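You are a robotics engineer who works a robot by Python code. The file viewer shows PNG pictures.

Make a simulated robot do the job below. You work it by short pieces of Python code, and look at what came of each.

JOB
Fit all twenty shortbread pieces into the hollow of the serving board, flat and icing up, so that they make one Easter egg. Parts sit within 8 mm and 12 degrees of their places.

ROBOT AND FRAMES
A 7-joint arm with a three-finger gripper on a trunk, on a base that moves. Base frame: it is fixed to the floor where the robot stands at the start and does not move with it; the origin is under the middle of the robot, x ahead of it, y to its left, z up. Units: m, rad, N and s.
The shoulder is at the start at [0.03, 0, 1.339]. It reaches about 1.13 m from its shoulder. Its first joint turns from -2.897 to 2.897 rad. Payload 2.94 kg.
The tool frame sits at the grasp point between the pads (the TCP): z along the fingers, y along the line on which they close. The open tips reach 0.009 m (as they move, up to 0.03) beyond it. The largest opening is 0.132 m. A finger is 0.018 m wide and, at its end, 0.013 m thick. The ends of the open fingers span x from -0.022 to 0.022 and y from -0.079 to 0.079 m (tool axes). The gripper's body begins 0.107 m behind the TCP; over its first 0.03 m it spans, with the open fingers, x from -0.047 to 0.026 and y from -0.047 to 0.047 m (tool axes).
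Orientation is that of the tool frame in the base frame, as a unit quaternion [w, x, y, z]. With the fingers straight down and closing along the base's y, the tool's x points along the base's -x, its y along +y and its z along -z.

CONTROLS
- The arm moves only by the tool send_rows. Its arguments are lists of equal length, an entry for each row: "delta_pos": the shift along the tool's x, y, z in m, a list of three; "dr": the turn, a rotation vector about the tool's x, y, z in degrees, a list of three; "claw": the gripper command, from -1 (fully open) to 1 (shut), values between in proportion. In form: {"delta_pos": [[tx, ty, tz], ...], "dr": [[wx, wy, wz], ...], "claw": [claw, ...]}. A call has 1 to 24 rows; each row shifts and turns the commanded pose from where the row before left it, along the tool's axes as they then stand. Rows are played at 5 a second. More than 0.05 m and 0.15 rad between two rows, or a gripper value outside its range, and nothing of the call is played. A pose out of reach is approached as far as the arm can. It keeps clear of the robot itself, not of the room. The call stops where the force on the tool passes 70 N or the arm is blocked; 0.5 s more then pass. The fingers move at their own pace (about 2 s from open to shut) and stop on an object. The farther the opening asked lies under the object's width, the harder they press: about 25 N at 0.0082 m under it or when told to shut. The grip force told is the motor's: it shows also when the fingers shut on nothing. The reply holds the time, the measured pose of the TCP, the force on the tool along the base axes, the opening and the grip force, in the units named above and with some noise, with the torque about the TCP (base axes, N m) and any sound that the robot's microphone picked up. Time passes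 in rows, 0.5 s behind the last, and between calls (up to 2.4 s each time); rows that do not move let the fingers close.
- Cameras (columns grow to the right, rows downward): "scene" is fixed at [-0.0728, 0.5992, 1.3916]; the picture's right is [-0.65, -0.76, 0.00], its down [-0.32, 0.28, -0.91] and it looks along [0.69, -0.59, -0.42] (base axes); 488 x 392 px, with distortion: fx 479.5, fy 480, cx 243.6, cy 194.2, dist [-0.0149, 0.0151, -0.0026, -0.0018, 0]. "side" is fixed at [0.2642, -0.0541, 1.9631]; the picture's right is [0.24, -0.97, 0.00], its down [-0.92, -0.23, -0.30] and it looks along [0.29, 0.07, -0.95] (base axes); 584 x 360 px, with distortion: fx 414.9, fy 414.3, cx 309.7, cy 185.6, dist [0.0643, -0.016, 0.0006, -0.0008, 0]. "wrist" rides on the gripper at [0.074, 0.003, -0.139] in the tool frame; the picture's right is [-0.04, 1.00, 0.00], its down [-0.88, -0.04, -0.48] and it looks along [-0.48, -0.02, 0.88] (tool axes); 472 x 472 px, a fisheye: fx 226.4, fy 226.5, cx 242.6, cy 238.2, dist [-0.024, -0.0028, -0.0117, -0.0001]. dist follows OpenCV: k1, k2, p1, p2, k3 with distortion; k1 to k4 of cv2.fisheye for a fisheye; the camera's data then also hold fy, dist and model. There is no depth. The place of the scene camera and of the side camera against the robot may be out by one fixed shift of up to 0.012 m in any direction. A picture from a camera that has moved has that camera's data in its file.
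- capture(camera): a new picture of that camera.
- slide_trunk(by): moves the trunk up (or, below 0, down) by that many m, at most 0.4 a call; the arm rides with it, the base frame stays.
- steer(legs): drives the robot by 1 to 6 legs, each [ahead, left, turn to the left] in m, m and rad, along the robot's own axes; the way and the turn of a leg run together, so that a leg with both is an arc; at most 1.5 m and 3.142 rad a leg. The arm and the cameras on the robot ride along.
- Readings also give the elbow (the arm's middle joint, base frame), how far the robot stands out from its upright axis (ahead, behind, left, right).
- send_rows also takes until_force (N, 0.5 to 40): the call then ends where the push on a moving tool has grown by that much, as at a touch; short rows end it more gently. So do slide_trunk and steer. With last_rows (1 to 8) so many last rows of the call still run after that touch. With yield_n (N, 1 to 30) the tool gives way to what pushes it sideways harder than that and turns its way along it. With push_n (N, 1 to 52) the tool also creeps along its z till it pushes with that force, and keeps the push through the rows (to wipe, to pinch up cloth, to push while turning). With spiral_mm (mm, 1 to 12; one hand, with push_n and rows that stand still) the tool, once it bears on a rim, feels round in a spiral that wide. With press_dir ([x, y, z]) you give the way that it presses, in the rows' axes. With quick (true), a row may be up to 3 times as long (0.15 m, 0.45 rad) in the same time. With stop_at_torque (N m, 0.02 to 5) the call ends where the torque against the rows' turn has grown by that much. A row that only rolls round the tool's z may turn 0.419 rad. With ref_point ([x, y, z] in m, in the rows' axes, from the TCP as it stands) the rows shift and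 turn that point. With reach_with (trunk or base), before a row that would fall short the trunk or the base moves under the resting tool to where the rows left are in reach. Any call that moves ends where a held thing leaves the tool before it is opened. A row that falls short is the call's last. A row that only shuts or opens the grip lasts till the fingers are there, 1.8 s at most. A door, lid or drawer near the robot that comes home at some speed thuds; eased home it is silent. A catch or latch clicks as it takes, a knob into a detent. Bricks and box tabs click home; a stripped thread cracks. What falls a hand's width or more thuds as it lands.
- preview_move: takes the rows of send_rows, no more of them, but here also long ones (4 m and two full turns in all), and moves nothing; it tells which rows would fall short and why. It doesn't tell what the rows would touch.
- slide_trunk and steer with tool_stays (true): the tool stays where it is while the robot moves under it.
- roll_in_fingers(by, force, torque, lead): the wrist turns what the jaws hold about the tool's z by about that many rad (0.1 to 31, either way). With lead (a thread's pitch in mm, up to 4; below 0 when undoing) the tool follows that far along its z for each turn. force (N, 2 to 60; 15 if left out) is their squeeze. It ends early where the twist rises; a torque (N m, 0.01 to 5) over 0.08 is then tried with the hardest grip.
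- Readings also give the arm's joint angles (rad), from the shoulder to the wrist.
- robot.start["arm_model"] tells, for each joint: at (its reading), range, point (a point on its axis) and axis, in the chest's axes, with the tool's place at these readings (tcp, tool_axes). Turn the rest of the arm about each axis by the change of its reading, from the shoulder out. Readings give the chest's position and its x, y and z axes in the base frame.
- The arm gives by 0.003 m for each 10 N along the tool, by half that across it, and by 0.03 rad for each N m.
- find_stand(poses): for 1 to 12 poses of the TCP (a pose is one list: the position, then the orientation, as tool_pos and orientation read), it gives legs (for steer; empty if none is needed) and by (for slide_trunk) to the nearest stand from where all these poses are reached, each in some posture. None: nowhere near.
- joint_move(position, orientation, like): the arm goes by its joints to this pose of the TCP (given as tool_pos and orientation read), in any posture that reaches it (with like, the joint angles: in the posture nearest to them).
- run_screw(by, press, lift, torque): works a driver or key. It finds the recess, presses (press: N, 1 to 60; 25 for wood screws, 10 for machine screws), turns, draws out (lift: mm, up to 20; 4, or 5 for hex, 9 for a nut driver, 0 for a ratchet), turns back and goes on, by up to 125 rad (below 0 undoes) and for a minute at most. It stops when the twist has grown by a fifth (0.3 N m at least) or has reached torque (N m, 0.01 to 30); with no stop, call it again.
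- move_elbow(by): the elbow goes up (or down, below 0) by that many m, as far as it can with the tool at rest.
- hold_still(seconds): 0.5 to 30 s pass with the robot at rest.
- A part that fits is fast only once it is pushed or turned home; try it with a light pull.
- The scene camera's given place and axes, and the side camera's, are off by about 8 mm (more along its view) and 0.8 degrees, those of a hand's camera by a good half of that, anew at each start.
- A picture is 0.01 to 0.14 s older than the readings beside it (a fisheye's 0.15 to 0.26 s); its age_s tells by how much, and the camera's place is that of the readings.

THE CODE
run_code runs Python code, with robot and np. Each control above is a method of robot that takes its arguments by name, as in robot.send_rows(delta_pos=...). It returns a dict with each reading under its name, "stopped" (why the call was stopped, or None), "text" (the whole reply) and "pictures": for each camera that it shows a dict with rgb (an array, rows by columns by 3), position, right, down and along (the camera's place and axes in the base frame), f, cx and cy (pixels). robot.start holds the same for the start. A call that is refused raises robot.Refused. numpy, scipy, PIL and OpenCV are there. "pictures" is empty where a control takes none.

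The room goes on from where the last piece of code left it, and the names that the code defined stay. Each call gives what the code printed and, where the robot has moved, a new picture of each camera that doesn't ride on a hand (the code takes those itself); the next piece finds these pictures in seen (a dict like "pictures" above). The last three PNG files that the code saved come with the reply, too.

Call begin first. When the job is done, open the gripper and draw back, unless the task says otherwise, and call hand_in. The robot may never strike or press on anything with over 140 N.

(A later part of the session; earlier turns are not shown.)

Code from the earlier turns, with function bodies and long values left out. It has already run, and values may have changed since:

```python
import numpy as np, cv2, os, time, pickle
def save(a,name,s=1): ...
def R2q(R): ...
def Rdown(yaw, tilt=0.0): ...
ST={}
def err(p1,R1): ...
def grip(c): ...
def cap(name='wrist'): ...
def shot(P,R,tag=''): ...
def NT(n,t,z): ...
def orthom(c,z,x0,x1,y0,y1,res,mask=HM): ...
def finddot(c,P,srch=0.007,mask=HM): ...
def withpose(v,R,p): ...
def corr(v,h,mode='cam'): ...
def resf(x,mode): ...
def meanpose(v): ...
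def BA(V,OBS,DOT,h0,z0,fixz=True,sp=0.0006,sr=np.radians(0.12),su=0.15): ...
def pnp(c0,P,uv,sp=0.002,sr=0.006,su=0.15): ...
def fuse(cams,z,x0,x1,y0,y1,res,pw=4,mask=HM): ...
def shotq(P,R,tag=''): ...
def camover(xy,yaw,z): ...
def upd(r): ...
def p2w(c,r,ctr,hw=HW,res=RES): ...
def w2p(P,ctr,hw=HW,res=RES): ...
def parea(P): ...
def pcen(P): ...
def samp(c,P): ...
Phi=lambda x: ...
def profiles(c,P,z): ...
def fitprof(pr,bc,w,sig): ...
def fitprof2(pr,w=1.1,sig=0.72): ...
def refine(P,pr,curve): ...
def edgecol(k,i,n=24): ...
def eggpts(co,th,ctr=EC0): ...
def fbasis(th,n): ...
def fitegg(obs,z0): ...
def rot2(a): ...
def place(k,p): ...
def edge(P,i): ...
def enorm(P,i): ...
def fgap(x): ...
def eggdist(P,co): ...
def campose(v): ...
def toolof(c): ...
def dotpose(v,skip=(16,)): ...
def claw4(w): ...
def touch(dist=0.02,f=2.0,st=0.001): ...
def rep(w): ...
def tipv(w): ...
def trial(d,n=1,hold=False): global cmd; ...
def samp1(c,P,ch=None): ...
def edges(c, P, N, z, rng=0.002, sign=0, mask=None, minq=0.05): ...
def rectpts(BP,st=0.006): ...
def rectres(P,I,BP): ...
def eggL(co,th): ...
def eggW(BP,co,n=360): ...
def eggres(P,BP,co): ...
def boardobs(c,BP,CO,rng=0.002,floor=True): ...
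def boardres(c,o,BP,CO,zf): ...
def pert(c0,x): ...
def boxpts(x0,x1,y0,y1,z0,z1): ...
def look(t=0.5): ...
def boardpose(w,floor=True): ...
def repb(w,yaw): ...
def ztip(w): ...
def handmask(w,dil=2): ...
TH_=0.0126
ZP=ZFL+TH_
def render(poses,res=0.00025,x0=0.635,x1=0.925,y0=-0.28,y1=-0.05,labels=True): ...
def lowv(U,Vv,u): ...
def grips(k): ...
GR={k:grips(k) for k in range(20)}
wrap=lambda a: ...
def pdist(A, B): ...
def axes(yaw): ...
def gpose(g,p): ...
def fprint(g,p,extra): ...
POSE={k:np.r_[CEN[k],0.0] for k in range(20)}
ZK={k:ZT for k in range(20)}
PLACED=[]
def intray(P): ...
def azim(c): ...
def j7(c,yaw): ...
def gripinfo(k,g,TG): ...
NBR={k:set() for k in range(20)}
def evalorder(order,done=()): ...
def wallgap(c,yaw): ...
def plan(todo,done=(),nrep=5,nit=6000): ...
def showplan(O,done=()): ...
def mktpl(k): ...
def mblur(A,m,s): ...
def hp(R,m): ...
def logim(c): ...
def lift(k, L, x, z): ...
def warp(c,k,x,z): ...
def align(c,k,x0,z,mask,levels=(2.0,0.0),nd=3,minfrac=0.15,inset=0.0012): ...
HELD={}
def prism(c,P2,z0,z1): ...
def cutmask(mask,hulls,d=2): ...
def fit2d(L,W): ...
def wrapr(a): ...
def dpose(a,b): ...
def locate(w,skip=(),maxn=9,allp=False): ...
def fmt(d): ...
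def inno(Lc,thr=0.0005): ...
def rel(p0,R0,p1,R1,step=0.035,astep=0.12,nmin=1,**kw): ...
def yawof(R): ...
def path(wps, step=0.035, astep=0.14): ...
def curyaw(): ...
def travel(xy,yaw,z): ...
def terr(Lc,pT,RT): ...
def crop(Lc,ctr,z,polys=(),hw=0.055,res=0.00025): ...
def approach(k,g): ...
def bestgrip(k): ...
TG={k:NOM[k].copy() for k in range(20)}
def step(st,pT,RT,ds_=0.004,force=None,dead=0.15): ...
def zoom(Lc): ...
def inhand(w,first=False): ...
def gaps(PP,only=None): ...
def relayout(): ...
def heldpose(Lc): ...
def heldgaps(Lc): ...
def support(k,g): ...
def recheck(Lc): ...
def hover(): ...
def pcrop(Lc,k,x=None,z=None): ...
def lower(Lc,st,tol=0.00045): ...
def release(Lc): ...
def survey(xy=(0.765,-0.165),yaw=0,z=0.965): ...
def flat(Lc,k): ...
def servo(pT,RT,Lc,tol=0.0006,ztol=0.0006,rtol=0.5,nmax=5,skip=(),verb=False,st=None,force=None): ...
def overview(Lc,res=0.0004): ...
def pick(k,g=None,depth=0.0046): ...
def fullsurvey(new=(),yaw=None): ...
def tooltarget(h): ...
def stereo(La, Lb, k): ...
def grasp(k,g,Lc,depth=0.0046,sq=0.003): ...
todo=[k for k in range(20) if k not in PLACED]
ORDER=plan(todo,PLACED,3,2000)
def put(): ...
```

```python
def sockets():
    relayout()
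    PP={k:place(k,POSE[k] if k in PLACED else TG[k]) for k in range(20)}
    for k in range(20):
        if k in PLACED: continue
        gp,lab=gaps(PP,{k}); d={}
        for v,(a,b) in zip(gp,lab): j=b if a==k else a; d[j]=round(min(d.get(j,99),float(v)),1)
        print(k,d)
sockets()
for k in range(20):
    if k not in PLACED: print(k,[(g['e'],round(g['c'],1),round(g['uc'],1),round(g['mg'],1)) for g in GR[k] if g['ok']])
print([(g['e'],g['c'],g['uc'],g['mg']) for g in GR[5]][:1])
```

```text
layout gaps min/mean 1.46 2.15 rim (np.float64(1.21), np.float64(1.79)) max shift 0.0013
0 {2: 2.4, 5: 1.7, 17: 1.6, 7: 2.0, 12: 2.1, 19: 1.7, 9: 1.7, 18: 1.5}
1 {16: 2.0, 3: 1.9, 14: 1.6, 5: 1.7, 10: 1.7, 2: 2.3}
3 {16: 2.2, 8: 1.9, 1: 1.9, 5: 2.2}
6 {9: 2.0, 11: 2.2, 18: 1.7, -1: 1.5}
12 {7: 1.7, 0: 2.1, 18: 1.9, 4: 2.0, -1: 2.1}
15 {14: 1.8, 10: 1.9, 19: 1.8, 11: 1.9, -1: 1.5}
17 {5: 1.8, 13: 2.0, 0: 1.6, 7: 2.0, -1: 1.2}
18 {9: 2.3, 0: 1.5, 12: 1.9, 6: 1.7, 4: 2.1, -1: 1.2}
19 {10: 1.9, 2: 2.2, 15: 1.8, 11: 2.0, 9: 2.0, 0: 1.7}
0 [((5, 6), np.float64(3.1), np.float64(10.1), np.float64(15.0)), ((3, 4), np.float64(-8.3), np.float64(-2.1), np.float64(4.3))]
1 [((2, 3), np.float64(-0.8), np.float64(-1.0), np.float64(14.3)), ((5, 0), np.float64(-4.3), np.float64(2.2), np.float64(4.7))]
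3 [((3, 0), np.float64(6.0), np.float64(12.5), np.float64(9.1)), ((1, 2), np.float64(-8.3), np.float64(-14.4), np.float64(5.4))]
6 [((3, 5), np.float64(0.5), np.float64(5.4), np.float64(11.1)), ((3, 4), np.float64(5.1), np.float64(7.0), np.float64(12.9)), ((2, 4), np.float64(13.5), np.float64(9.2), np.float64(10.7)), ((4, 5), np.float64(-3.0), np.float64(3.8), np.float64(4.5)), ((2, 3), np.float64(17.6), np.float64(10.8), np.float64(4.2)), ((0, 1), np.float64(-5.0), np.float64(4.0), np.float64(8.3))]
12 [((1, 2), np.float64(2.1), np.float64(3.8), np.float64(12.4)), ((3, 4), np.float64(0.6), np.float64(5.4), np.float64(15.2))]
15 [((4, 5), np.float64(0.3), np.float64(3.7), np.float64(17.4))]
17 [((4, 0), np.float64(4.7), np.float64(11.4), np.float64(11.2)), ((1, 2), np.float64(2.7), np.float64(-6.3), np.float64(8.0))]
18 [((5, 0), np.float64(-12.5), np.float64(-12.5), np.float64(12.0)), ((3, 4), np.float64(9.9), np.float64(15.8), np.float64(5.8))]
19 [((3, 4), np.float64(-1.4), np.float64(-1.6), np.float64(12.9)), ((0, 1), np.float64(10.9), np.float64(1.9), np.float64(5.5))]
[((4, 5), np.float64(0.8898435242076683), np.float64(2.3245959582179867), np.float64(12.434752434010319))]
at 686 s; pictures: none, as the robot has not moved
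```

```python
pick(0,depth=0.0041); put(); sockets()
```

```text
layout gaps min/mean 1.46 2.15 rim (np.float64(1.21), np.float64(1.79)) max shift 0.0013
PICK 0 (5, 6) w 0.0414 j -13 112
approach 0 np3 nb0/0.00 dx[-0.2  0.2  0.3]  | piece ('(-0.0 -0.2 0.1°)', np.float32(0.98), np.float64(1.0))
   servo [-0.9, 0.3, 6.9] -> [-0.2, 0.0, 1.3] n 2 rot [ 0.14 -0.23  0.19] F [0.18, -0.1, -0.23] np3 nb0/0.00 dx[ 0.5 -0.6  0.8] 
   servo [-1.6, 0.4, 0.0] -> [-0.1, -0.2, -0.3] n 4 rot [-0.16  0.01 -0.12] F [0.41, -0.21, -0.39] np3 nb0/0.00 dx[0.3 0.3 0.1] 
closed: gw 0.0423 want 0.0414 force 8.5 F [-0.12, 0.19, 0.2] piece moved (0.1 0.1 0.2°) 0.97 0.98
depth 4.5
   in hand (-0.0 -0.0 -0.0°) ncc 0.96 6dof dz -0.5 tilt 0.4 0.3 gw 0.0423 gf 8.1
   in hand (-0.0 0.1 -0.2°) ncc 0.92 6dof dz -2.3 tilt 2.1 -1.3 gw 0.0423 gf 8.7
   servo [1.2, 0.9, 5.8] -> [-0.5, -0.3, 0.4] n 2 rot [ 0.14 -0.39 -0.11] F [-0.29, 0.07, 0.03] np8 nb158/0.11 dx[-0.1  0.1 -0.4] 
hover gaps ({2: 2.0, 5: 1.0, 7: 1.8, 9: 2.3}, np.float64(0.01601880280400514))
   servo [0.0, -0.4, 0.2] -> [0.0, -0.4, 0.2] n 1 rot [ 0.11 -0.35 -0.09] F [-0.02, -0.13, -0.32] np8 nb151/0.12 dx[-0.3 -0.6 -0.2] 5:(-0.5 -0.1 0.0°) ncc0.97 f0.3
   in hand (-0.0 0.2 -0.3°) ncc 0.92 6dof dz -2.5 tilt 2.4 -1.4 gw 0.0423 gf 9.0
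support 0.9017 h 5.3 gaps ({2: 2.5, 5: 1.6, 7: 1.6, 9: 2.1}, np.float64(0.005779051410635838))
released 0 vs held (0.4 0.2 -0.6°) vs target (0.4 -0.2 -0.7°) 0.93 1.0 np10 nb165/0.14 dx[-0.5 -0.4  0.3] 5:(-0.6 -0.1 0.1°) ncc0.96 f0.4
survey np12 nb154/0.09 dx[-0.   0.3  0.2] 5:(-0.5 -0.1 -0.5°) ncc0.96 f1.0
DONE 0 vs target (0.3 -0.2 -0.6°) stereo 0: dz -0.3 tilt 0.2 0.0 corners -0.4..-0.2 f1.0 base 0.083 min gap 1.9
layout gaps min/mean 1.27 2.14 rim (np.float64(1.07), np.float64(1.75)) max shift 0.0013
1 {16: 2.0, 3: 1.9, 14: 1.6, 5: 1.7, 10: 1.7, 2: 2.2}
3 {16: 2.1, 8: 1.9, 1: 1.9, 5: 2.2}
6 {9: 1.9, 11: 2.2, 18: 1.6, -1: 1.4}
12 {7: 1.8, 0: 1.8, 18: 2.0, 4: 1.8, -1: 1.9}
15 {14: 1.8, 10: 1.9, 19: 1.9, 11: 1.9, -1: 1.5}
17 {5: 1.8, 13: 2.0, 0: 1.6, 7: 2.0, -1: 1.3}
18 {9: 2.4, 0: 1.3, 12: 2.0, 6: 1.6, 4: 2.2, -1: 1.1}
19 {10: 2.0, 2: 2.1, 15: 1.9, 11: 2.1, 9: 2.0, 0: 2.0}
at 720 s; pictures: scene, side, a.png
```

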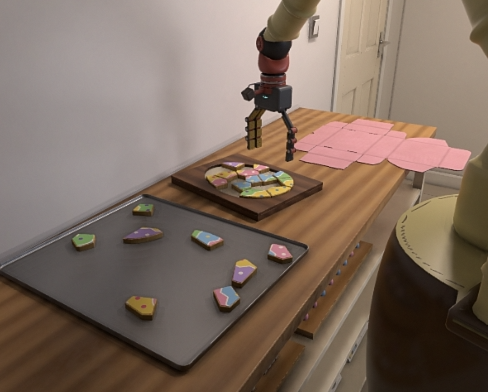

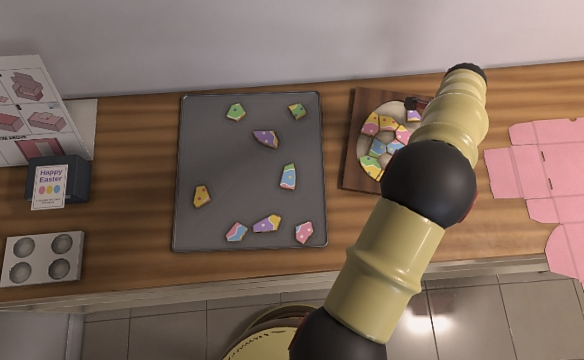

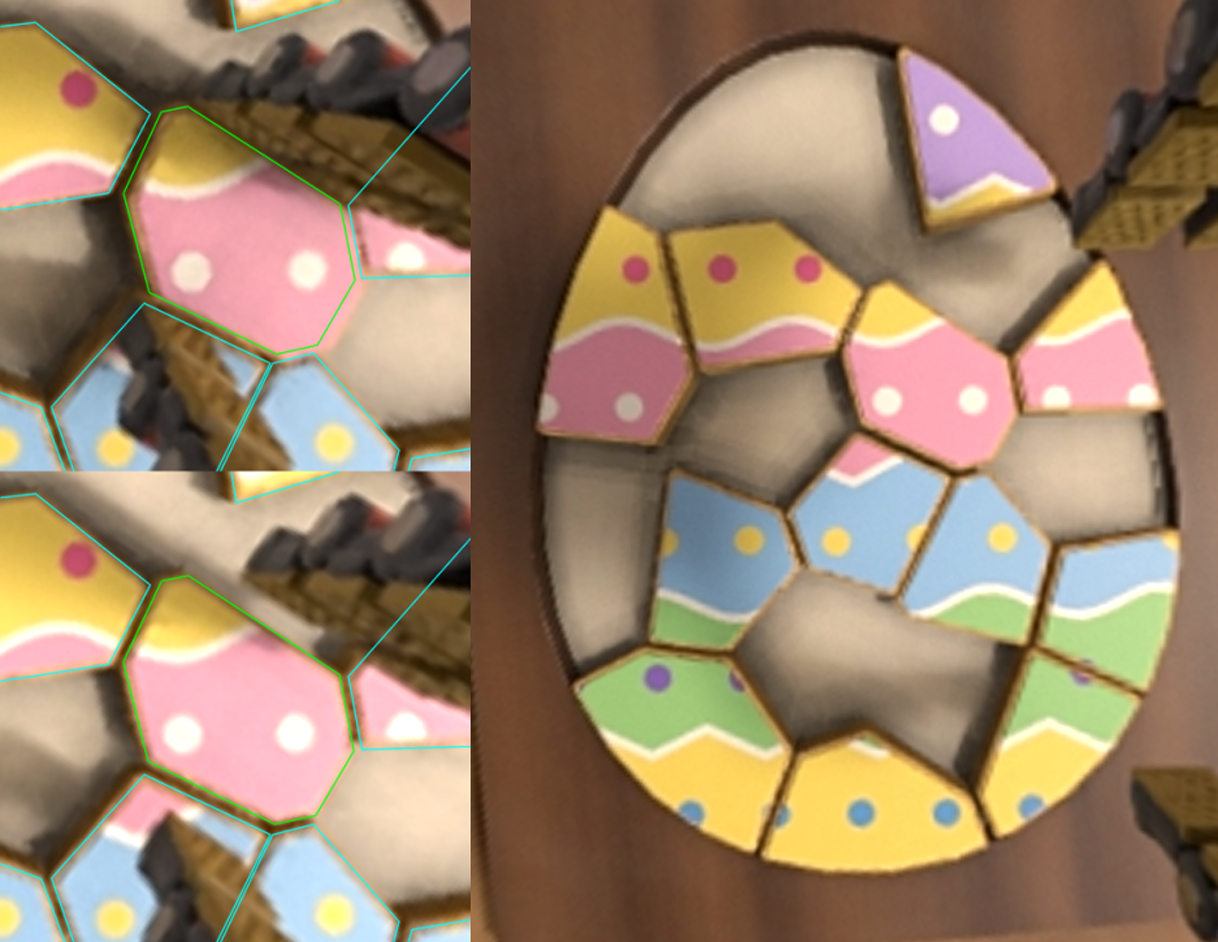

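```python
def hover():
    k=HELD['k']; pT,RT=tooltarget(TH_+0.012)
    travel(pT[:2],yawof(RT),pT[2]); Lc=locate(look()); recheck(Lc)
    pT,RT=tooltarget(TH_+0.003)
    Lc,st=servo(pT,RT,Lc,tol=0.0006,ztol=0.001,rtol=0.45,nmax=5)
    pT,RT=tooltarget(TH_+0.0016); step(st,pT,RT,0.001,dead=0.3)
    Lc,st=servo(pT,RT,locate(look()),tol=0.0004,ztol=0.0008,rtol=0.45,nmax=6,st=st)
    print('hover gaps',heldgaps(Lc)); return Lc,st
def lower(Lc,st,tol=0.00045):
    k=HELD['k']; sup=support(k,HELD['g']); h=max(0.0005,HELD['depth']-(ZP-sup)+0.0007)
    pT,RT=tooltarget(h+0.0007); r=step(st,pT,RT,0.0008,force=2.8,dead=0.6)
    Lc=locate(look())
    if r['stopped']:
        print('TOUCHED on the way down',heldgaps(Lc),terr(Lc,pT,RT)); return Lc,False
    pT,RT=tooltarget(h+0.0003)
    Lc,st=servo(pT,RT,Lc,tol=0.0006,ztol=0.0006,rtol=0.7,nmax=6,st=st)
    recheck(Lc); print('support',sup,'h',round(h*1000,1),'gaps',heldgaps(Lc)); return Lc,True
pick(18,depth=0.0043); put(); sockets()
```

```text
layout gaps min/mean 1.27 2.14 rim (np.float64(1.07), np.float64(1.75)) max shift 0.0013
PICK 18 (5, 0) w 0.0416 j 68 163
approach 18 np3 nb0/0.00 dx[-0.8 -0.4 -0.2]  | piece ('(-0.2 0.0 -0.1°)', np.float32(0.97), np.float64(1.0))
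   servo [0.9, 2.7, 5.0] -> [-0.1, -1.0, 0.4] n 2 rot [ 0.33 -0.15 -0.2 ] F [-0.33, -0.33, -0.48] np3 nb0/0.00 dx[-1.1 -1.3 -0.8] 
   servo [-0.2, -0.8, 1.3] -> [-0.7, -0.4, -0.1] n 2 rot [-0.1   0.23 -0.17] F [0.57, -0.09, -0.31] np3 nb0/0.00 dx[-0.2  0.9 -0.3] 
closed: gw 0.0422 want 0.0416 force 7.4 F [0.54, 0.51, 1.75] piece moved (-0.3 -0.4 0.1°) 0.96 0.98
depth 4.1
   in hand (-0.0 -0.0 0.0°) ncc 0.96 6dof dz -0.9 tilt 0.0 0.3 gw 0.0422 gf 7.5
   in hand (0.1 -0.0 -0.2°) ncc 0.94 6dof dz -0.5 tilt -1.0 1.6 gw 0.0422 gf 6.9
   servo [1.4, 1.6, 8.3] -> [-0.2, -0.1, 1.2] n 4 rot [-0.1   0.28  0.12] F [-0.37, 0.17, -0.19] np5 nb78/0.16 dx[-0.7  0.8 -0.4] 10:(0.5 0.4 -2.0°) ncc0.96 f0.3 5:(-0.0 -0.5 -0.1°) ncc0.86 f0.7
   servo [-0.2, -0.2, 0.4] -> [-0.2, -0.2, 0.4] n 1 rot [-0.13  0.26  0.14] F [0.02, -0.24, 0.05] np5 nb77/0.15 dx[-0.8  0.6 -0.2] 10:(0.5 0.5 -2.5°) ncc0.96 f0.3 5:(-0.0 -0.6 -0.2°) ncc0.87 f0.7
hover gaps ({9: 2.5, 0: 1.0, 4: 2.1, -1: 1.3}, np.float64(0.014561427326502563))
   servo [-0.1, -0.6, 1.2] -> [0.5, 0.1, 0.3] n 2 rot [-0.1   0.2   0.14] F [-0.14, 0.13, -0.56] np6 nb82/0.18 dx[ 0.9  0.1 -0.5] 10:(0.5 0.4 -2.3°) ncc0.96 f0.3 5:(0.1 -0.6 -0.1°) ncc0.87 f0.7
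   in hand (0.1 0.0 -0.2°) ncc 0.94 6dof dz -0.8 tilt -0.8 1.4 gw 0.0422 gf 6.8
support 0.9017 h 4.8 gaps ({9: 2.8, 0: 1.8, 4: 2.3, -1: 0.6}, np.float64(0.005405054858692915))
released 18 vs held (-0.8 -0.1 0.4°) vs target (-0.2 0.0 0.5°) 0.94 1.0 np8 nb67/0.18 dx[ 0.2  0.5 -0.2] 18:(-0.8 -0.1 0.4°) ncc0.94 f1.0 11:(0.2 -0.6 0.5°) ncc0.90 f0.3 10:(0.5 0.5 -2.3°) ncc0.96 f0.4
survey np13 nb147/0.13 dx[ 0.1  0.1 -0. ] 
DONE 18 vs target (-0.2 -0.0 0.6°) stereo 18: dz 0.2 tilt 0.7 0.3 corners -0.3..0.7 f1.0 base 0.160 min gap 1.0
layout gaps min/mean 1.57 2.1 rim (np.float64(1.28), np.float64(1.78)) max shift 0.0013
1 {16: 2.0, 3: 1.9, 14: 1.6, 5: 1.6, 10: 1.7, 2: 2.2}
3 {16: 2.1, 8: 1.9, 1: 1.9, 5: 2.2}
6 {9: 1.8, 11: 2.1, 18: 1.6, -1: 1.5}
12 {7: 1.7, 0: 1.8, 18: 1.9, 4: 1.8, -1: 1.8}
15 {14: 1.8, 10: 1.9, 19: 1.9, 11: 1.9, -1: 1.5}
17 {5: 1.9, 13: 2.0, 0: 1.6, 7: 2.0, -1: 1.3}
19 {10: 2.0, 2: 2.1, 15: 1.9, 11: 2.1, 9: 2.0, 0: 2.0}
at 757 s; pictures: scene, side, a.png
```

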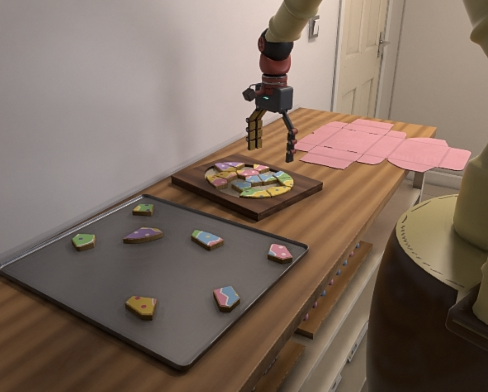

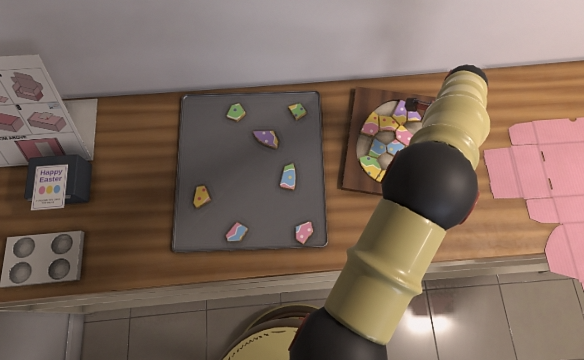

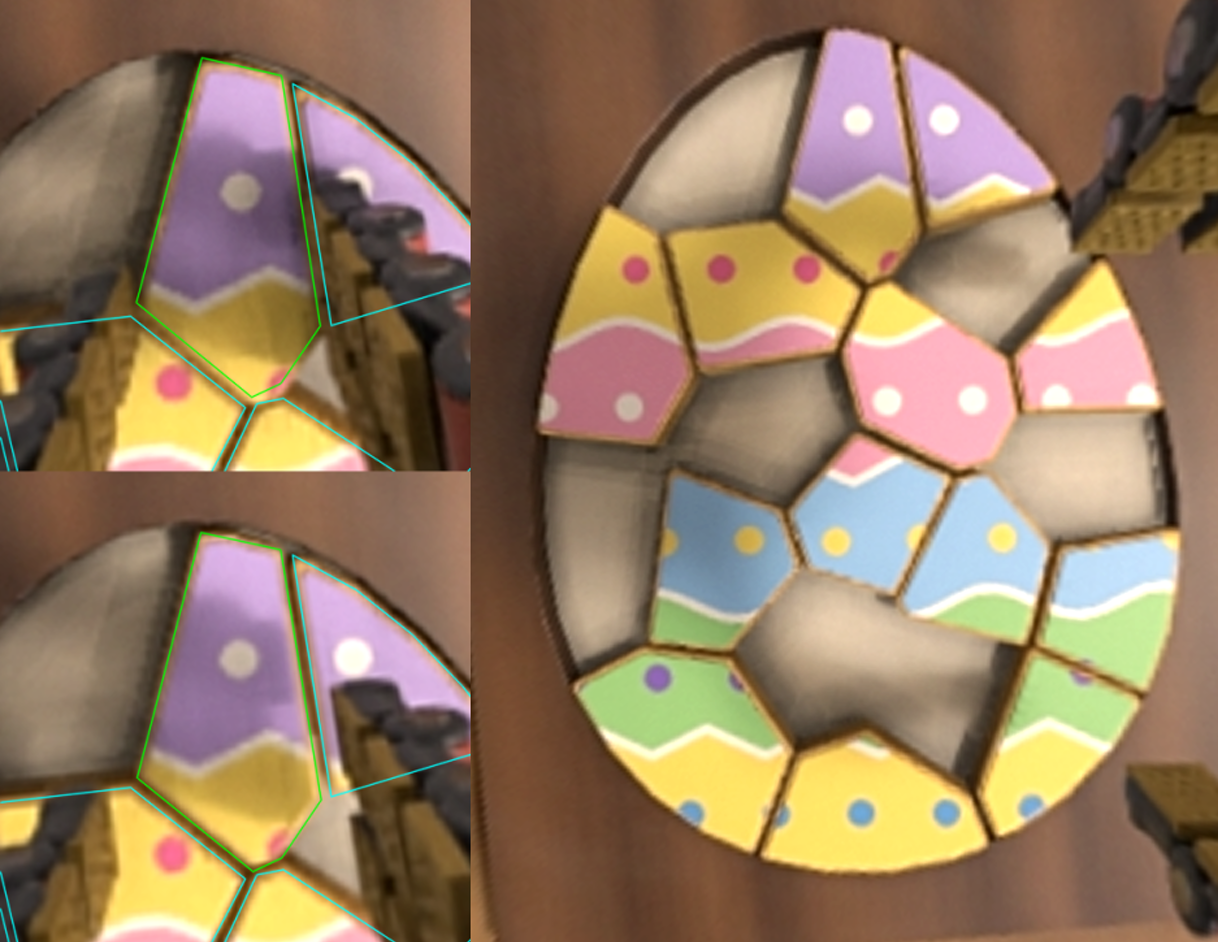

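```python
pick(6,depth=0.0042); put(); sockets()
```

```text
layout gaps min/mean 1.57 2.1 rim (np.float64(1.28), np.float64(1.78)) max shift 0.0013
PICK 6 (3, 5) w 0.0451 j -55 39
approach 6 np4 nb0/0.00 dx[-0.1  0.4  0. ]  | piece ('(0.1 -0.1 -0.1°)', np.float32(0.99), np.float64(1.0))
   servo [2.2, 2.7, 6.4] -> [-0.8, -0.1, 0.0] n 3 rot [0.   0.28 0.14] F [-0.05, -0.1, -0.16] np4 nb0/0.00 dx[ 0.6  0.1 -0.3] 
   servo [-0.6, -0.5, 0.6] -> [-0.5, -0.6, 0.6] n 3 rot [ 0.25 -0.01  0.11] F [0.01, 0.32, -0.06] np3 nb0/0.00 dx[0.7 0.7 0.1] 
closed: gw 0.0454 want 0.0451 force 7.2 F [-0.38, 0.26, 0.09] piece moved (-0.5 0.2 -0.2°) 0.99 0.99
depth 3.6
   in hand (0.0 0.0 -0.0°) ncc 0.99 6dof dz -0.7 tilt 0.1 0.0 gw 0.0454 gf 7.0
   in hand (0.0 0.0 -0.1°) ncc 0.96 6dof dz -2.2 tilt 0.0 1.2 gw 0.0454 gf 7.4
   servo [-1.9, -0.9, 9.6] -> [-0.5, 0.0, 0.5] n 2 rot [ 0.05  0.4  -0.05] F [-0.1, -0.23, -0.04] np9 nb89/0.14 dx[-0.3 -0.2 -0. ] 
   servo [-0.2, -0.0, 0.8] -> [0.2, 0.0, 0.6] n 2 rot [ 0.11 -0.2  -0.07] F [-0.15, 0.22, -0.36] np9 nb88/0.13 dx[-0.3  0.4  0. ] 
hover gaps ({9: 2.0, 11: 2.2, 18: 1.6, -1: 1.3}, np.float64(0.014808529741989873))
   servo [0.8, -0.8, 1.4] -> [-0.1, 0.1, 0.6] n 2 rot [ 0.09 -0.25 -0.06] F [0.1, 0.17, -0.2] np9 nb82/0.14 dx[-0.2  0.8  0.6] 
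   in hand (0.0 0.0 -0.0°) ncc 0.97 6dof dz -1.9 tilt 0.1 0.8 gw 0.0454 gf 6.9
support 0.9017 h 4.3 gaps ({9: 1.8, 11: 2.0, 18: 1.6, -1: 1.5}, np.float64(0.005157419366677463))
released 6 vs held (-0.2 -0.2 -0.5°) vs target (-0.2 -0.1 -0.6°) 0.97 1.0 np13 nb103/0.14 dx[-0.2 -0.1 -0.2] 18:(-0.2 -0.5 0.6°) ncc0.91 f0.6
survey np14 nb130/0.10 dx[-0.1  0.   0. ] 
DONE 6 vs target (-0.2 -0.1 -0.4°) stereo 6: dz 0.3 tilt 0.4 0.1 corners 0.1..0.4 f1.0 base 0.103 min gap 1.2
layout gaps min/mean 1.57 2.11 rim (np.float64(1.29), np.float64(1.78)) max shift 0.0013
1 {16: 2.0, 3: 1.9, 14: 1.6, 5: 1.6, 10: 1.7, 2: 2.2}
3 {16: 2.0, 8: 1.9, 1: 1.9, 5: 2.2}
12 {7: 1.7, 0: 1.8, 18: 1.9, 4: 1.8, -1: 1.8}
15 {14: 1.8, 10: 1.9, 19: 1.9, 11: 1.9, -1: 1.5}
17 {5: 1.9, 13: 1.9, 0: 1.6, 7: 2.0, -1: 1.3}
19 {10: 2.0, 2: 2.1, 15: 1.9, 11: 2.1, 9: 2.0, 0: 2.0}
at 796 s; pictures: scene, side, a.png
```

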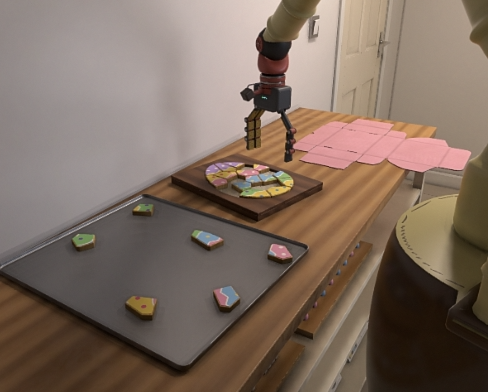

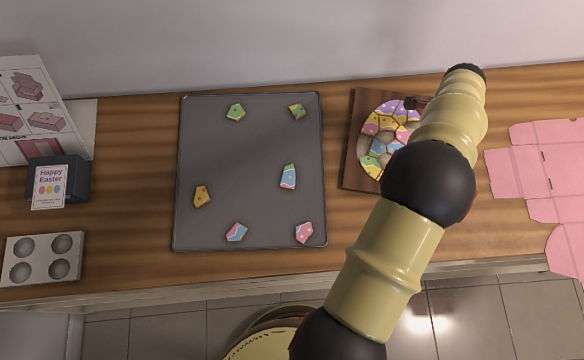

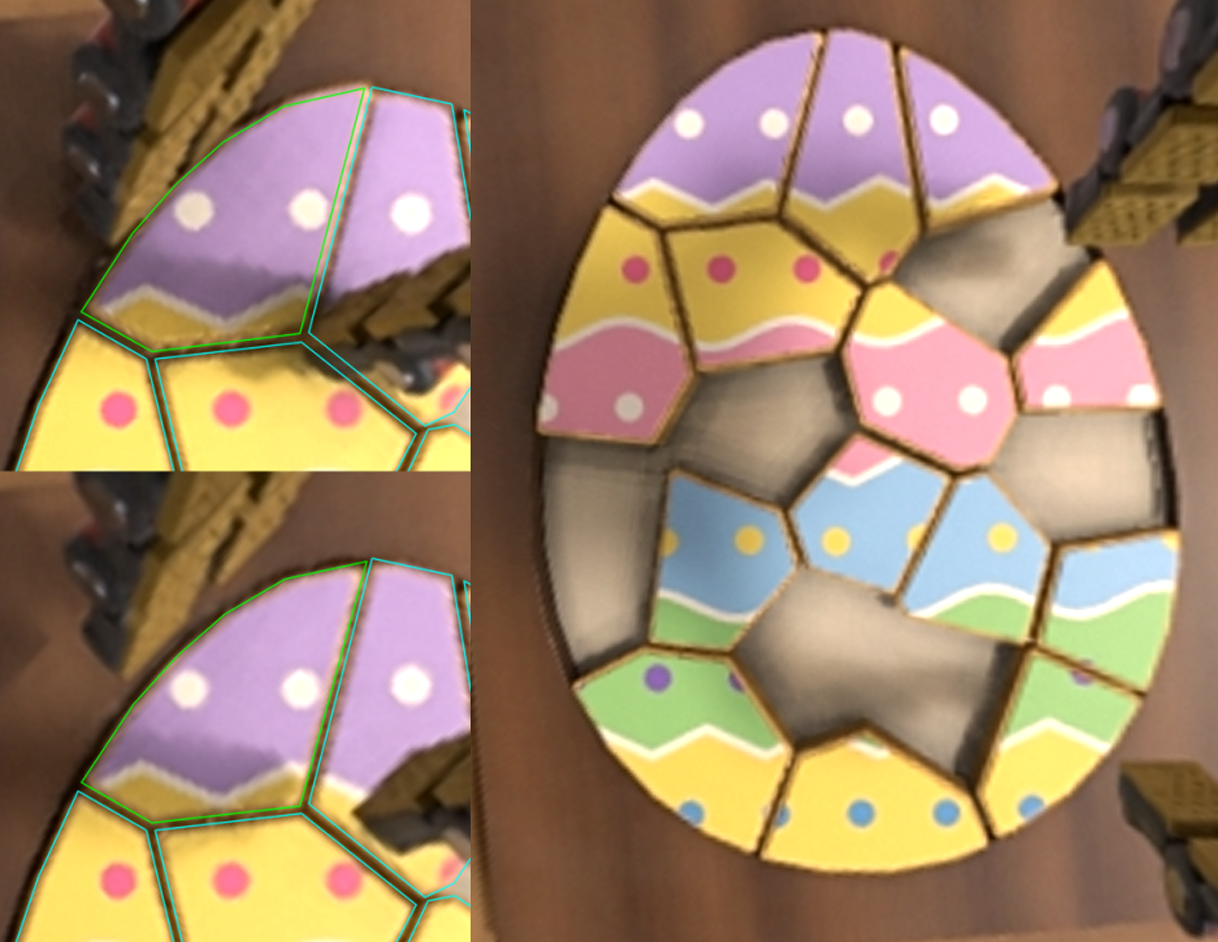

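```python
pick(12,depth=0.0044); put()
```

```text
layout gaps min/mean 1.57 2.11 rim (np.float64(1.29), np.float64(1.78)) max shift 0.0013
PICK 12 (1, 2) w 0.0507 j -97 -70
approach 12 np2 nb0/0.00 dx[ 0.   1.1 -0.2]  | piece ('(-0.0 -0.2 -0.1°)', np.float32(0.97), np.float64(1.0))
   servo [-5.3, -1.3, 2.5] -> [0.4, -0.1, 0.5] n 2 rot [ 0.03 -0.28  0.19] F [0.29, 0.19, 0.16] np2 nb0/0.00 dx[ 0.1  0.4 -0.5] 
   servo [1.5, -0.0, 1.1] -> [0.8, 0.4, 0.3] n 2 rot [-0.   -0.3   0.22] F [-0.05, 0.31, 0.44] np2 nb0/0.00 dx[-0.5  0.1 -0.3] 
closed: gw 0.0511 want 0.0507 force 10.0 F [0.34, 0.31, 2.22] piece moved (0.4 1.0 0.6°) 0.96 0.97
depth 3.8
   in hand (0.0 -0.0 -0.0°) ncc 0.95 6dof dz -0.5 tilt 0.9 -1.2 gw 0.0511 gf 9.6
   in hand (0.0 -0.0 0.0°) ncc 0.98 6dof dz -0.1 tilt 0.6 -1.3 gw 0.0511 gf 9.3
   servo [2.0, -1.6, 8.0] -> [-0.2, 0.0, -0.4] n 5 rot [ 0.08 -0.06 -0.16] F [-0.33, 0.12, -0.03] np9 nb112/0.10 dx[ 0.1  1.  -0.2] 
   servo [-0.3, -0.7, 0.0] -> [-0.3, -0.4, 0.2] n 5 rot [ 0.03 -0.05 -0.18] F [-0.01, 0.2, -0.42] np9 nb112/0.08 dx[ 0.3 -0.1  0. ] 
hover gaps ({7: 1.3, 0: 1.9, 18: 2.3, 4: 2.1, -1: 1.7}, np.float64(0.014408640923673777))
   servo [-0.3, 0.5, -0.0] -> [-0.3, 0.5, -0.0] n 1 rot [ 0.09 -0.05 -0.16] F [-0.13, 0.47, -0.31] np9 nb100/0.12 dx[0.1 0.2 0.3] 
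   in hand (0.0 -0.0 -0.0°) ncc 0.99 6dof dz -0.4 tilt 0.2 -0.5 gw 0.0511 gf 9.2
support 0.9017 h 4.5 gaps ({7: 2.0, 0: 1.4, 18: 1.6, 4: 1.9, -1: 2.4}, np.float64(0.0048425791947177554))
released 12 vs held (0.3 -0.7 -0.4°) vs target (0.0 -0.2 -0.6°) 0.98 1.0 np12 nb126/0.08 dx[0.4 0.3 0.2] 12:(0.3 -0.7 -0.4°) ncc0.98 f1.0
survey np15 nb132/0.15 dx[-0.2  0.3  0.2] 
DONE 12 vs target (0.0 -0.2 -0.7°) stereo 12: dz -0.1 tilt -0.6 0.2 corners -0.4..0.2 f1.0 base 0.114 min gap 1.4
at 838 s; pictures: scene, side, a.png
```

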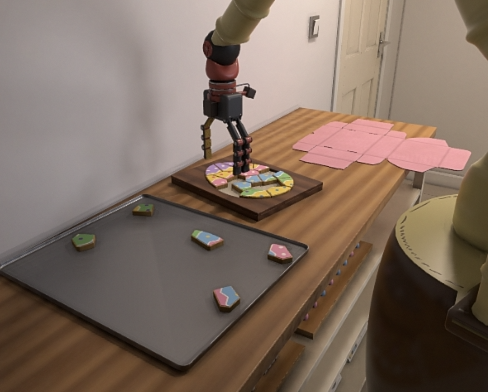

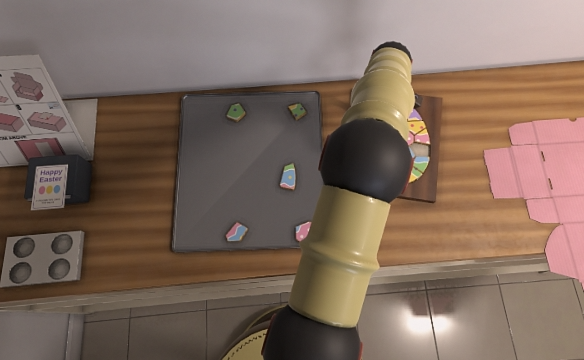

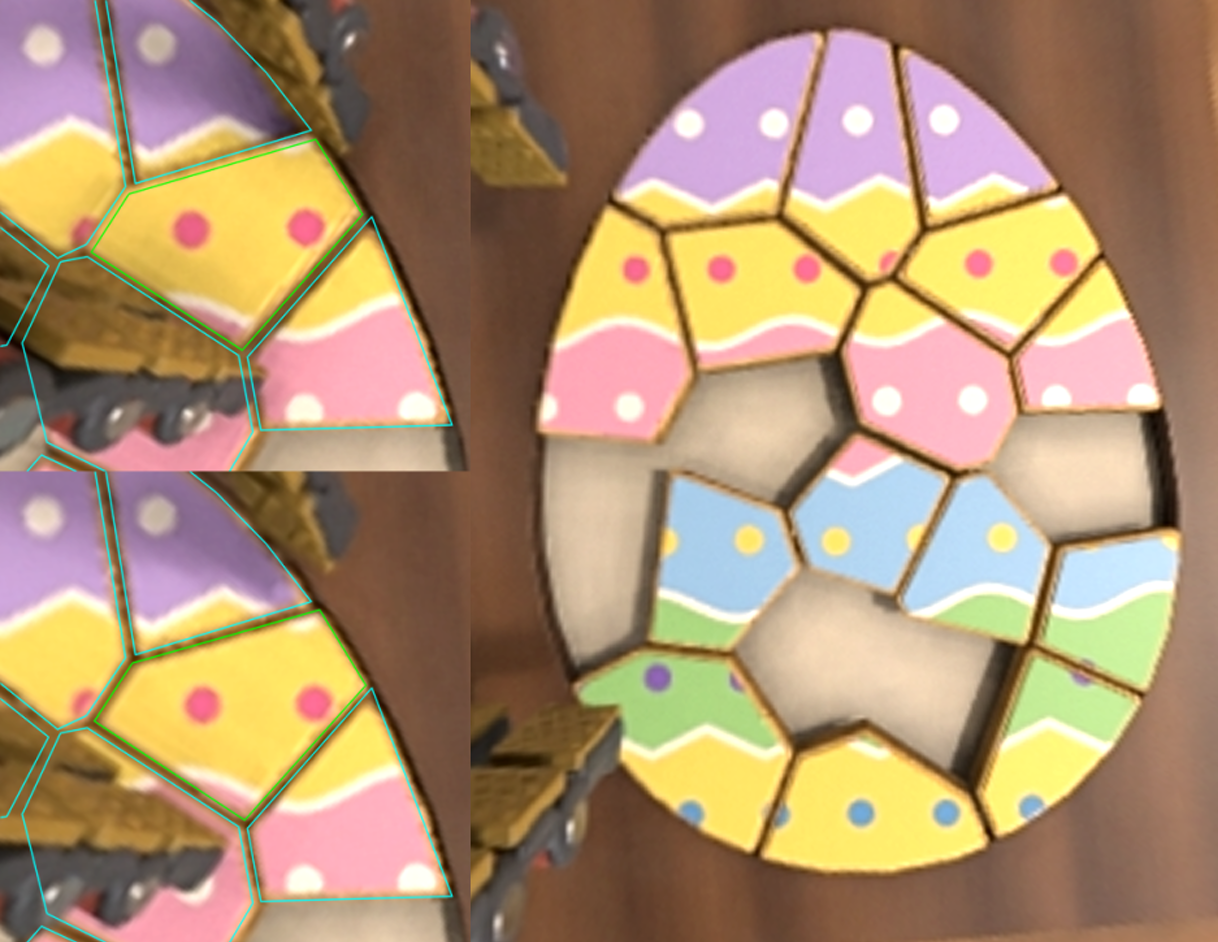

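```python
pick(17,depth=0.0044); put()
```

```text
layout gaps min/mean 1.57 2.14 rim (np.float64(1.3), np.float64(1.75)) max shift 0.0013
PICK 17 (4, 0) w 0.0382 j 59 74
approach 17 np1 nb0/0.00 dx[0. 0. 0.]  | piece ('(-0.3 0.3 0.1°)', np.float32(0.98), np.float64(1.0))
   servo [-0.2, -1.4, 4.7] -> [0.0, -0.2, 1.6] n 2 rot [-0.04 -0.36 -0.03] F [0.29, -0.36, 0.1] np1 nb0/0.00 dx[0.1 0.  0. ] 
   servo [0.3, -0.6, 2.2] -> [-0.5, -0.4, -0.3] n 4 rot [ 0.18  0.17 -0.06] F [0.0, -0.35, -0.21] np1 nb0/0.00 dx[0.3 0.5 0. ] 
closed: gw 0.0387 want 0.0382 force 8.8 F [0.22, -0.08, 0.0] piece moved (-0.5 -0.8 -0.1°) 0.96 0.98
depth 4.3
   in hand (0.0 -0.0 -0.0°) ncc 0.96 6dof dz -0.7 tilt 0.1 0.1 gw 0.0387 gf 8.0
   in hand (0.1 -0.1 -0.1°) ncc 0.97 6dof dz -0.1 tilt -0.5 0.5 gw 0.0387 gf 8.8
   servo [0.9, -0.8, 10.6] -> [-0.4, 0.2, 0.8] n 2 rot [ 0.02 -0.23 -0.29] F [0.12, -0.09, -0.49] np9 nb115/0.12 dx[-0.2 -0.3 -0.3] 
   servo [-0.8, -0.1, 0.3] -> [-0.3, 0.2, 0.3] n 2 rot [ 0.06 -0.23 -0.29] F [0.0, 0.14, -0.52] np9 nb111/0.14 dx[0.  0.1 0.1] 
hover gaps ({5: 1.6, 13: 1.5, 0: 1.6, 7: 2.2, -1: 1.5}, np.float64(0.014472910541686534))
   servo [0.3, 0.1, 0.5] -> [0.3, 0.1, 0.5] n 1 rot [ 0.04 -0.23 -0.29] F [-0.25, 0.07, -0.02] np9 nb100/0.11 dx[-0.6 -0.4 -0.2] 
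   in hand (0.2 -0.1 -0.1°) ncc 0.97 6dof dz -0.3 tilt -0.7 0.2 gw 0.0387 gf 8.4
support 0.9017 h 5.0 gaps ({5: 2.0, 13: 2.1, 0: 1.4, 7: 1.7, -1: 1.5}, np.float64(0.005843035263492613))
released 17 vs held (0.1 0.4 -0.1°) vs target (0.4 0.5 -0.4°) 0.97 1.0 np15 nb134/0.10 dx[-0.6 -0.4 -0.3] 
survey np16 nb132/0.13 dx[-0.5 -0.7  0.6] 
DONE 17 vs target (0.4 0.5 -0.4°) stereo 17: dz 3.3 tilt 8.4 2.3 corners -0.0..6.7 f1.0 base 0.008 min gap 1.0
at 872 s; pictures: scene, side, a.png
```

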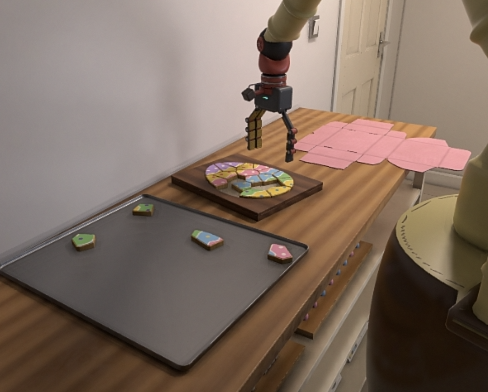

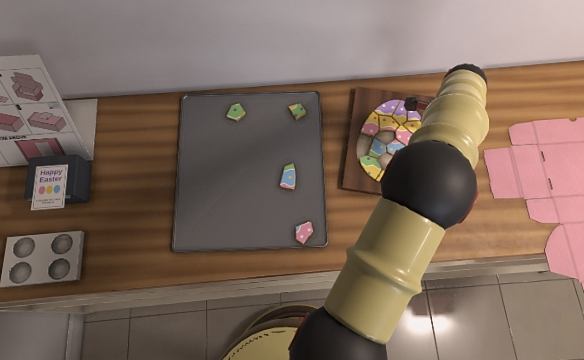

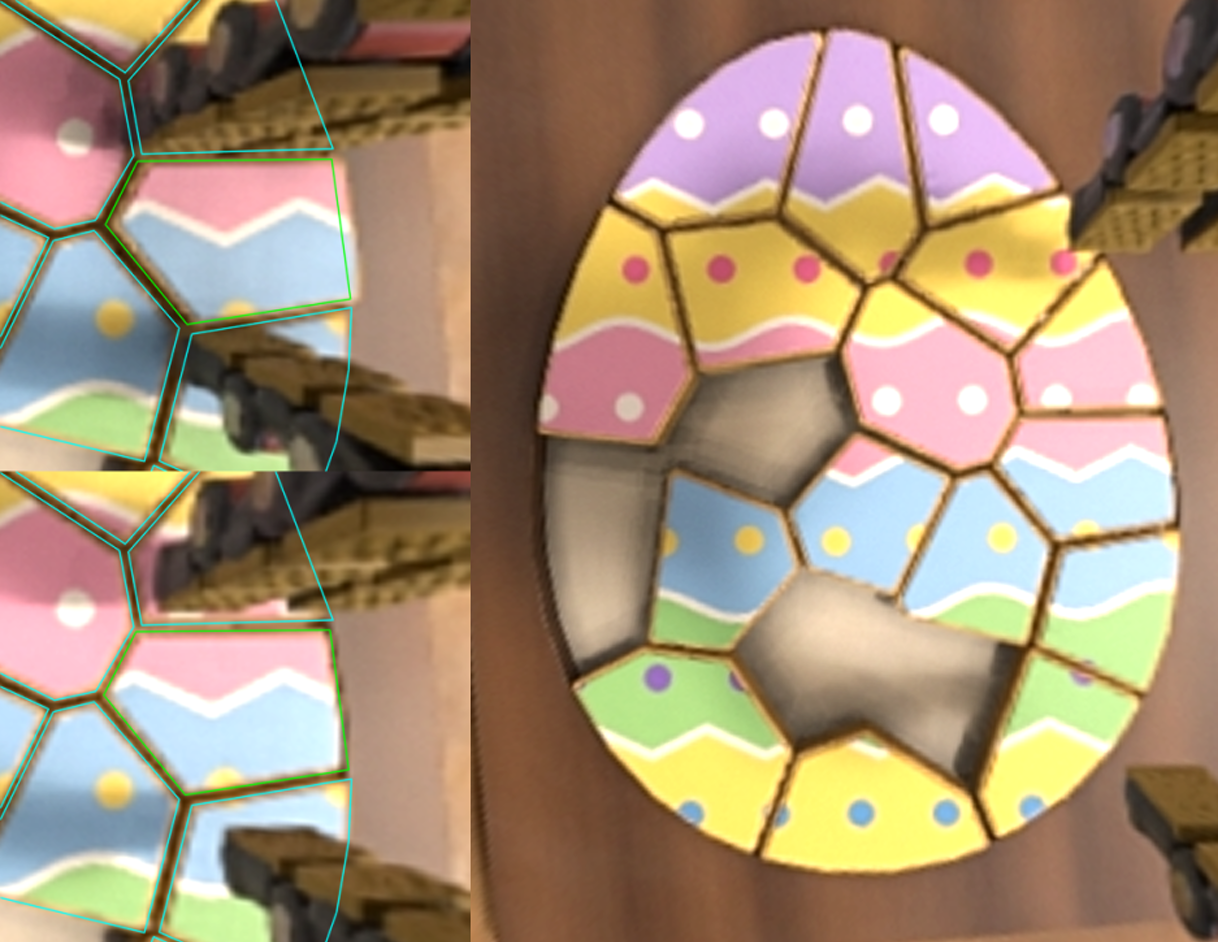

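```python
L17=ST['L2']; pick(19,depth=0.0044); put(); print(stereo(ST['Lc'],L17,17),np.linalg.norm(ST['Lc']['c']['position']-L17['c']['position']))
```

```text
layout gaps min/mean 1.57 2.12 rim (np.float64(1.53), np.float64(1.82)) max shift 0.0013
PICK 19 (3, 4) w 0.0459 j -6 -146
approach 19 np1 nb0/0.00 dx[0. 0. 0.] 19:(-0.7 0.3 0.0°) ncc0.96 f1.0 | piece ('(-0.7 0.3 0.0°)', np.float32(0.96), np.float64(1.0))
   servo [0.4, -0.1, 7.6] -> [-0.5, -0.4, -0.6] n 3 rot [-0.09  0.1  -0.07] F [-0.13, -0.27, 0.35] np1 nb0/0.00 dx[0.1 0.3 0.1] 
   servo [-1.1, -0.5, 0.5] -> [0.2, -0.0, -0.5] n 3 rot [-0.07  0.17 -0.08] F [-0.07, -0.41, -0.08] np1 nb0/0.00 dx[-0.4  0.2 -0.1] 
closed: gw 0.046 want 0.0459 force 6.7 F [-0.04, 0.2, 0.14] piece moved (0.4 -1.1 0.2°) 0.93 0.98
depth 3.8
   in hand (0.0 -0.0 0.1°) ncc 0.93 6dof dz 0.1 tilt 0.1 -0.1 gw 0.046 gf 6.6
   in hand (0.1 0.1 0.0°) ncc 0.9 6dof dz -1.9 tilt 1.5 -0.1 gw 0.046 gf 6.7
   servo [1.0, 2.0, 9.4] -> [-0.1, -0.4, -0.1] n 6 rot [-0.06 -0.06  0.08] F [-0.11, 0.14, -0.49] np9 nb118/0.13 dx[ 0.3  0.2 -0.5] 
   servo [-0.4, -0.2, 0.4] -> [-0.3, -0.2, 0.5] n 2 rot [-0.08 -0.06  0.09] F [0.1, -0.11, -0.26] np9 nb123/0.13 dx[ 0.4  0.1 -0.3] 
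hover gaps ({10: 1.8, 2: 1.7, 11: 2.4, 9: 2.3, 0: 2.0}, np.float64(0.014657346997106746))
   servo [-0.5, -0.1, -0.0] -> [-0.5, -0.1, -0.0] n 1 rot [-0.07 -0.05  0.08] F [0.03, -0.14, -0.05] np9 nb119/0.10 dx[ 0.8  0.3 -0.9] 
   in hand (0.1 0.1 0.1°) ncc 0.91 6dof dz -2.4 tilt 2.2 0.2 gw 0.046 gf 6.5
support 0.9017 h 4.5 gaps ({10: 1.6, 2: 1.6, 11: 2.4, 9: 2.5, 0: 2.1}, np.float64(0.00480625898371323))
released 19 vs held (-0.3 -0.0 0.6°) vs target (-0.8 -0.2 0.7°) 0.91 1.0 np14 nb117/0.10 dx[0.1 1.2 0.2] 
survey np17 nb130/0.15 dx[ 0.   0.5 -0.6] 
DONE 19 vs target (-0.8 -0.3 0.8°) stereo 19: dz -0.0 tilt 1.1 0.1 corners -0.5..0.4 f1.0 base 0.067 min gap 1.1
17: dz 2.2 tilt 1.5 9.6 corners -2.7..7.3 f1.0 0.007401718656049965
at 911 s; pictures: scene, side, a.png
```

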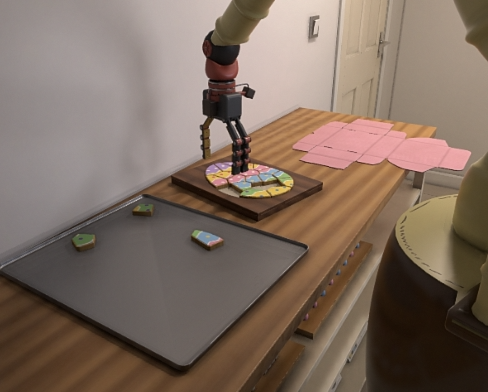

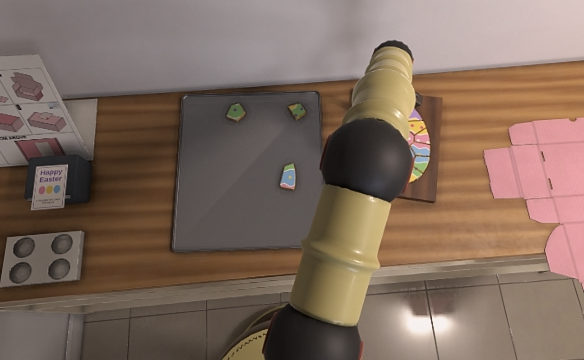

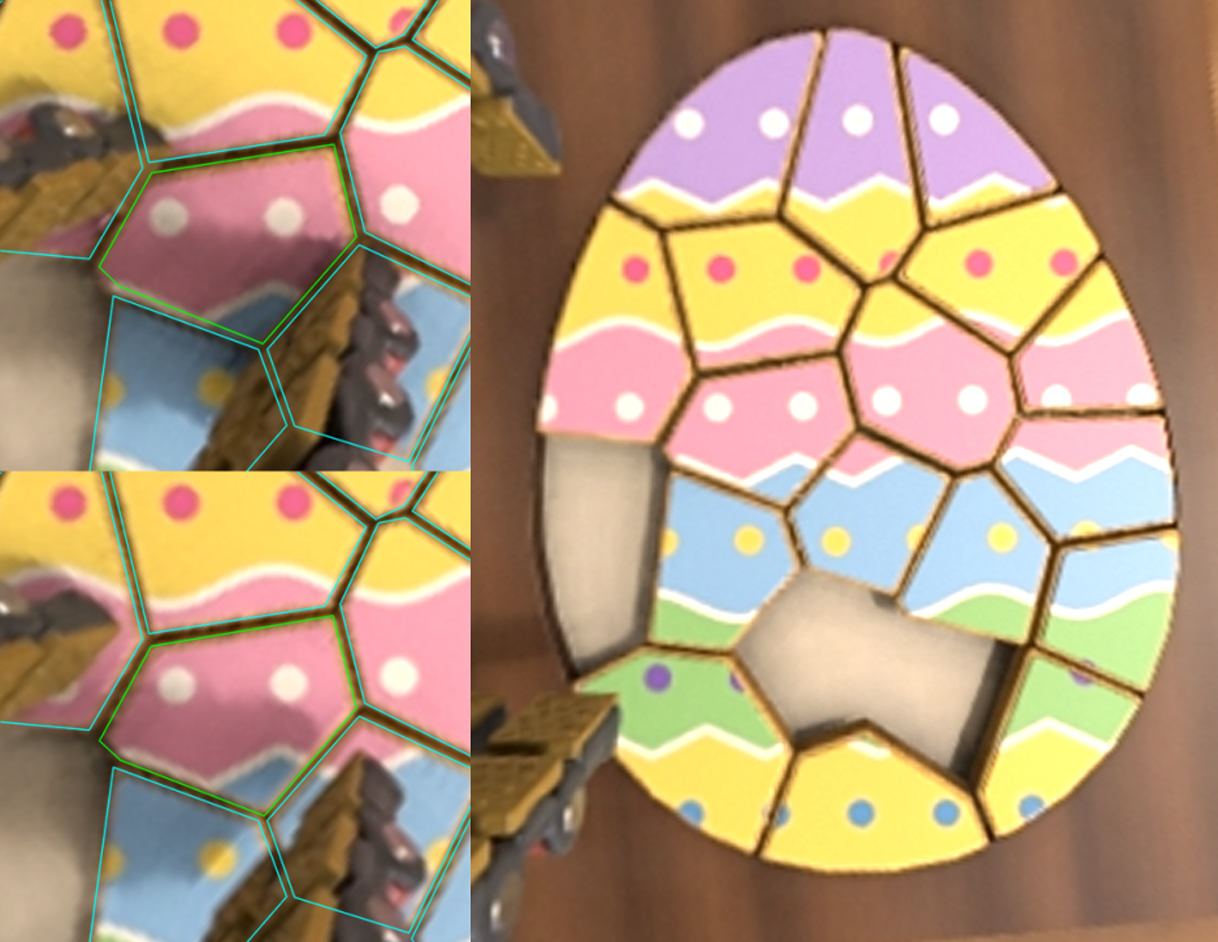

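```python
sockets(); pick(15,depth=0.0045); put()
```

```text
layout gaps min/mean 1.47 2.08 rim (np.float64(1.42), np.float64(1.7)) max shift 0.0013
1 {16: 2.0, 3: 1.9, 14: 1.6, 5: 1.6, 10: 1.7, 2: 2.2}
3 {16: 2.0, 8: 1.9, 1: 1.9, 5: 2.1}
15 {14: 1.7, 10: 2.0, 19: 1.5, 11: 2.0, -1: 1.4}
layout gaps min/mean 1.47 2.08 rim (np.float64(1.42), np.float64(1.7)) max shift 0.0013
PICK 15 (4, 5) w 0.0735 j -78 93
approach 15 np1 nb47/0.10 dx[-0.1  1.   0. ]  | piece ('(0.1 -0.1 0.0°)', np.float32(0.99), np.float64(1.0))
   servo [-0.7, -0.8, 4.6] -> [-0.4, 0.4, 0.5] n 2 rot [-0.13 -0.11  0.17] F [-0.01, 0.17, 0.05] np1 nb42/0.05 dx[ 0.3 -0.4  0.3] 
   servo [0.5, 1.4, -0.2] -> [-0.3, 0.2, 0.3] n 2 rot [-0.07 -0.13  0.16] F [0.11, -0.05, 0.09] np1 nb33/0.05 dx[ 0.1 -0.3 -0.2] 
closed: gw 0.0746 want 0.0735 force 9.6 F [0.48, -0.32, -0.01] piece moved (-0.1 1.3 0.2°) 0.99 0.98
depth 2.4
   in hand (-0.0 0.0 -0.0°) ncc 0.98 6dof dz 1.5 tilt -0.1 -0.1 gw 0.0746 gf 9.4
   in hand (-0.1 0.2 0.4°) ncc 0.93 6dof dz 1.0 tilt 1.4 -2.4 gw 0.0746 gf 10.1
   servo [-0.2, -0.1, 8.2] -> [0.0, -0.4, 0.4] n 4 rot [-0.09  0.23  0.02] F [-0.25, 0.22, -0.2] np8 nb83/0.14 dx[0.1 0.5 0.1] 
   servo [-0.2, 0.2, -0.2] -> [-0.2, 0.2, -0.2] n 1 rot [-0.07  0.23  0.01] F [0.21, 0.03, -0.26] np8 nb82/0.10 dx[-1.6  0.4 -0.2] 
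hover gaps ({14: 1.7, 10: 2.1, 19: 1.7, 11: 2.2, -1: 1.2}, np.float64(0.013984082101268891))
   servo [0.1, 0.4, 0.4] -> [0.1, 0.4, 0.4] n 1 rot [-0.06  0.25  0.  ] F [-0.28, -0.49, -0.13] np8 nb82/0.11 dx[-0.5  0.4 -0.7] 
   in hand (-0.1 0.2 0.4°) ncc 0.93 6dof dz 1.1 tilt 1.3 -1.3 gw 0.0746 gf 9.3
support 0.9017 h 3.1 gaps ({14: 2.0, 10: 2.3, 19: 1.6, 11: 1.9, -1: 1.1}, np.float64(0.003783343624284452))
released 15 vs held (0.6 0.3 0.2°) vs target (0.7 0.6 0.2°) 0.94 1.0 np10 nb85/0.10 dx[-0.2 -0.3  0.1] 15:(0.6 0.3 0.2°) ncc0.94 f1.0
survey np18 nb107/0.12 dx[-0.4  0.4  0.4] 
DONE 15 vs target (0.7 0.6 0.2°) stereo 15: dz 0.0 tilt 0.5 1.0 corners -0.5..0.6 f1.0 base 0.155 min gap 0.8
at 948 s; pictures: scene, side, a.png
```

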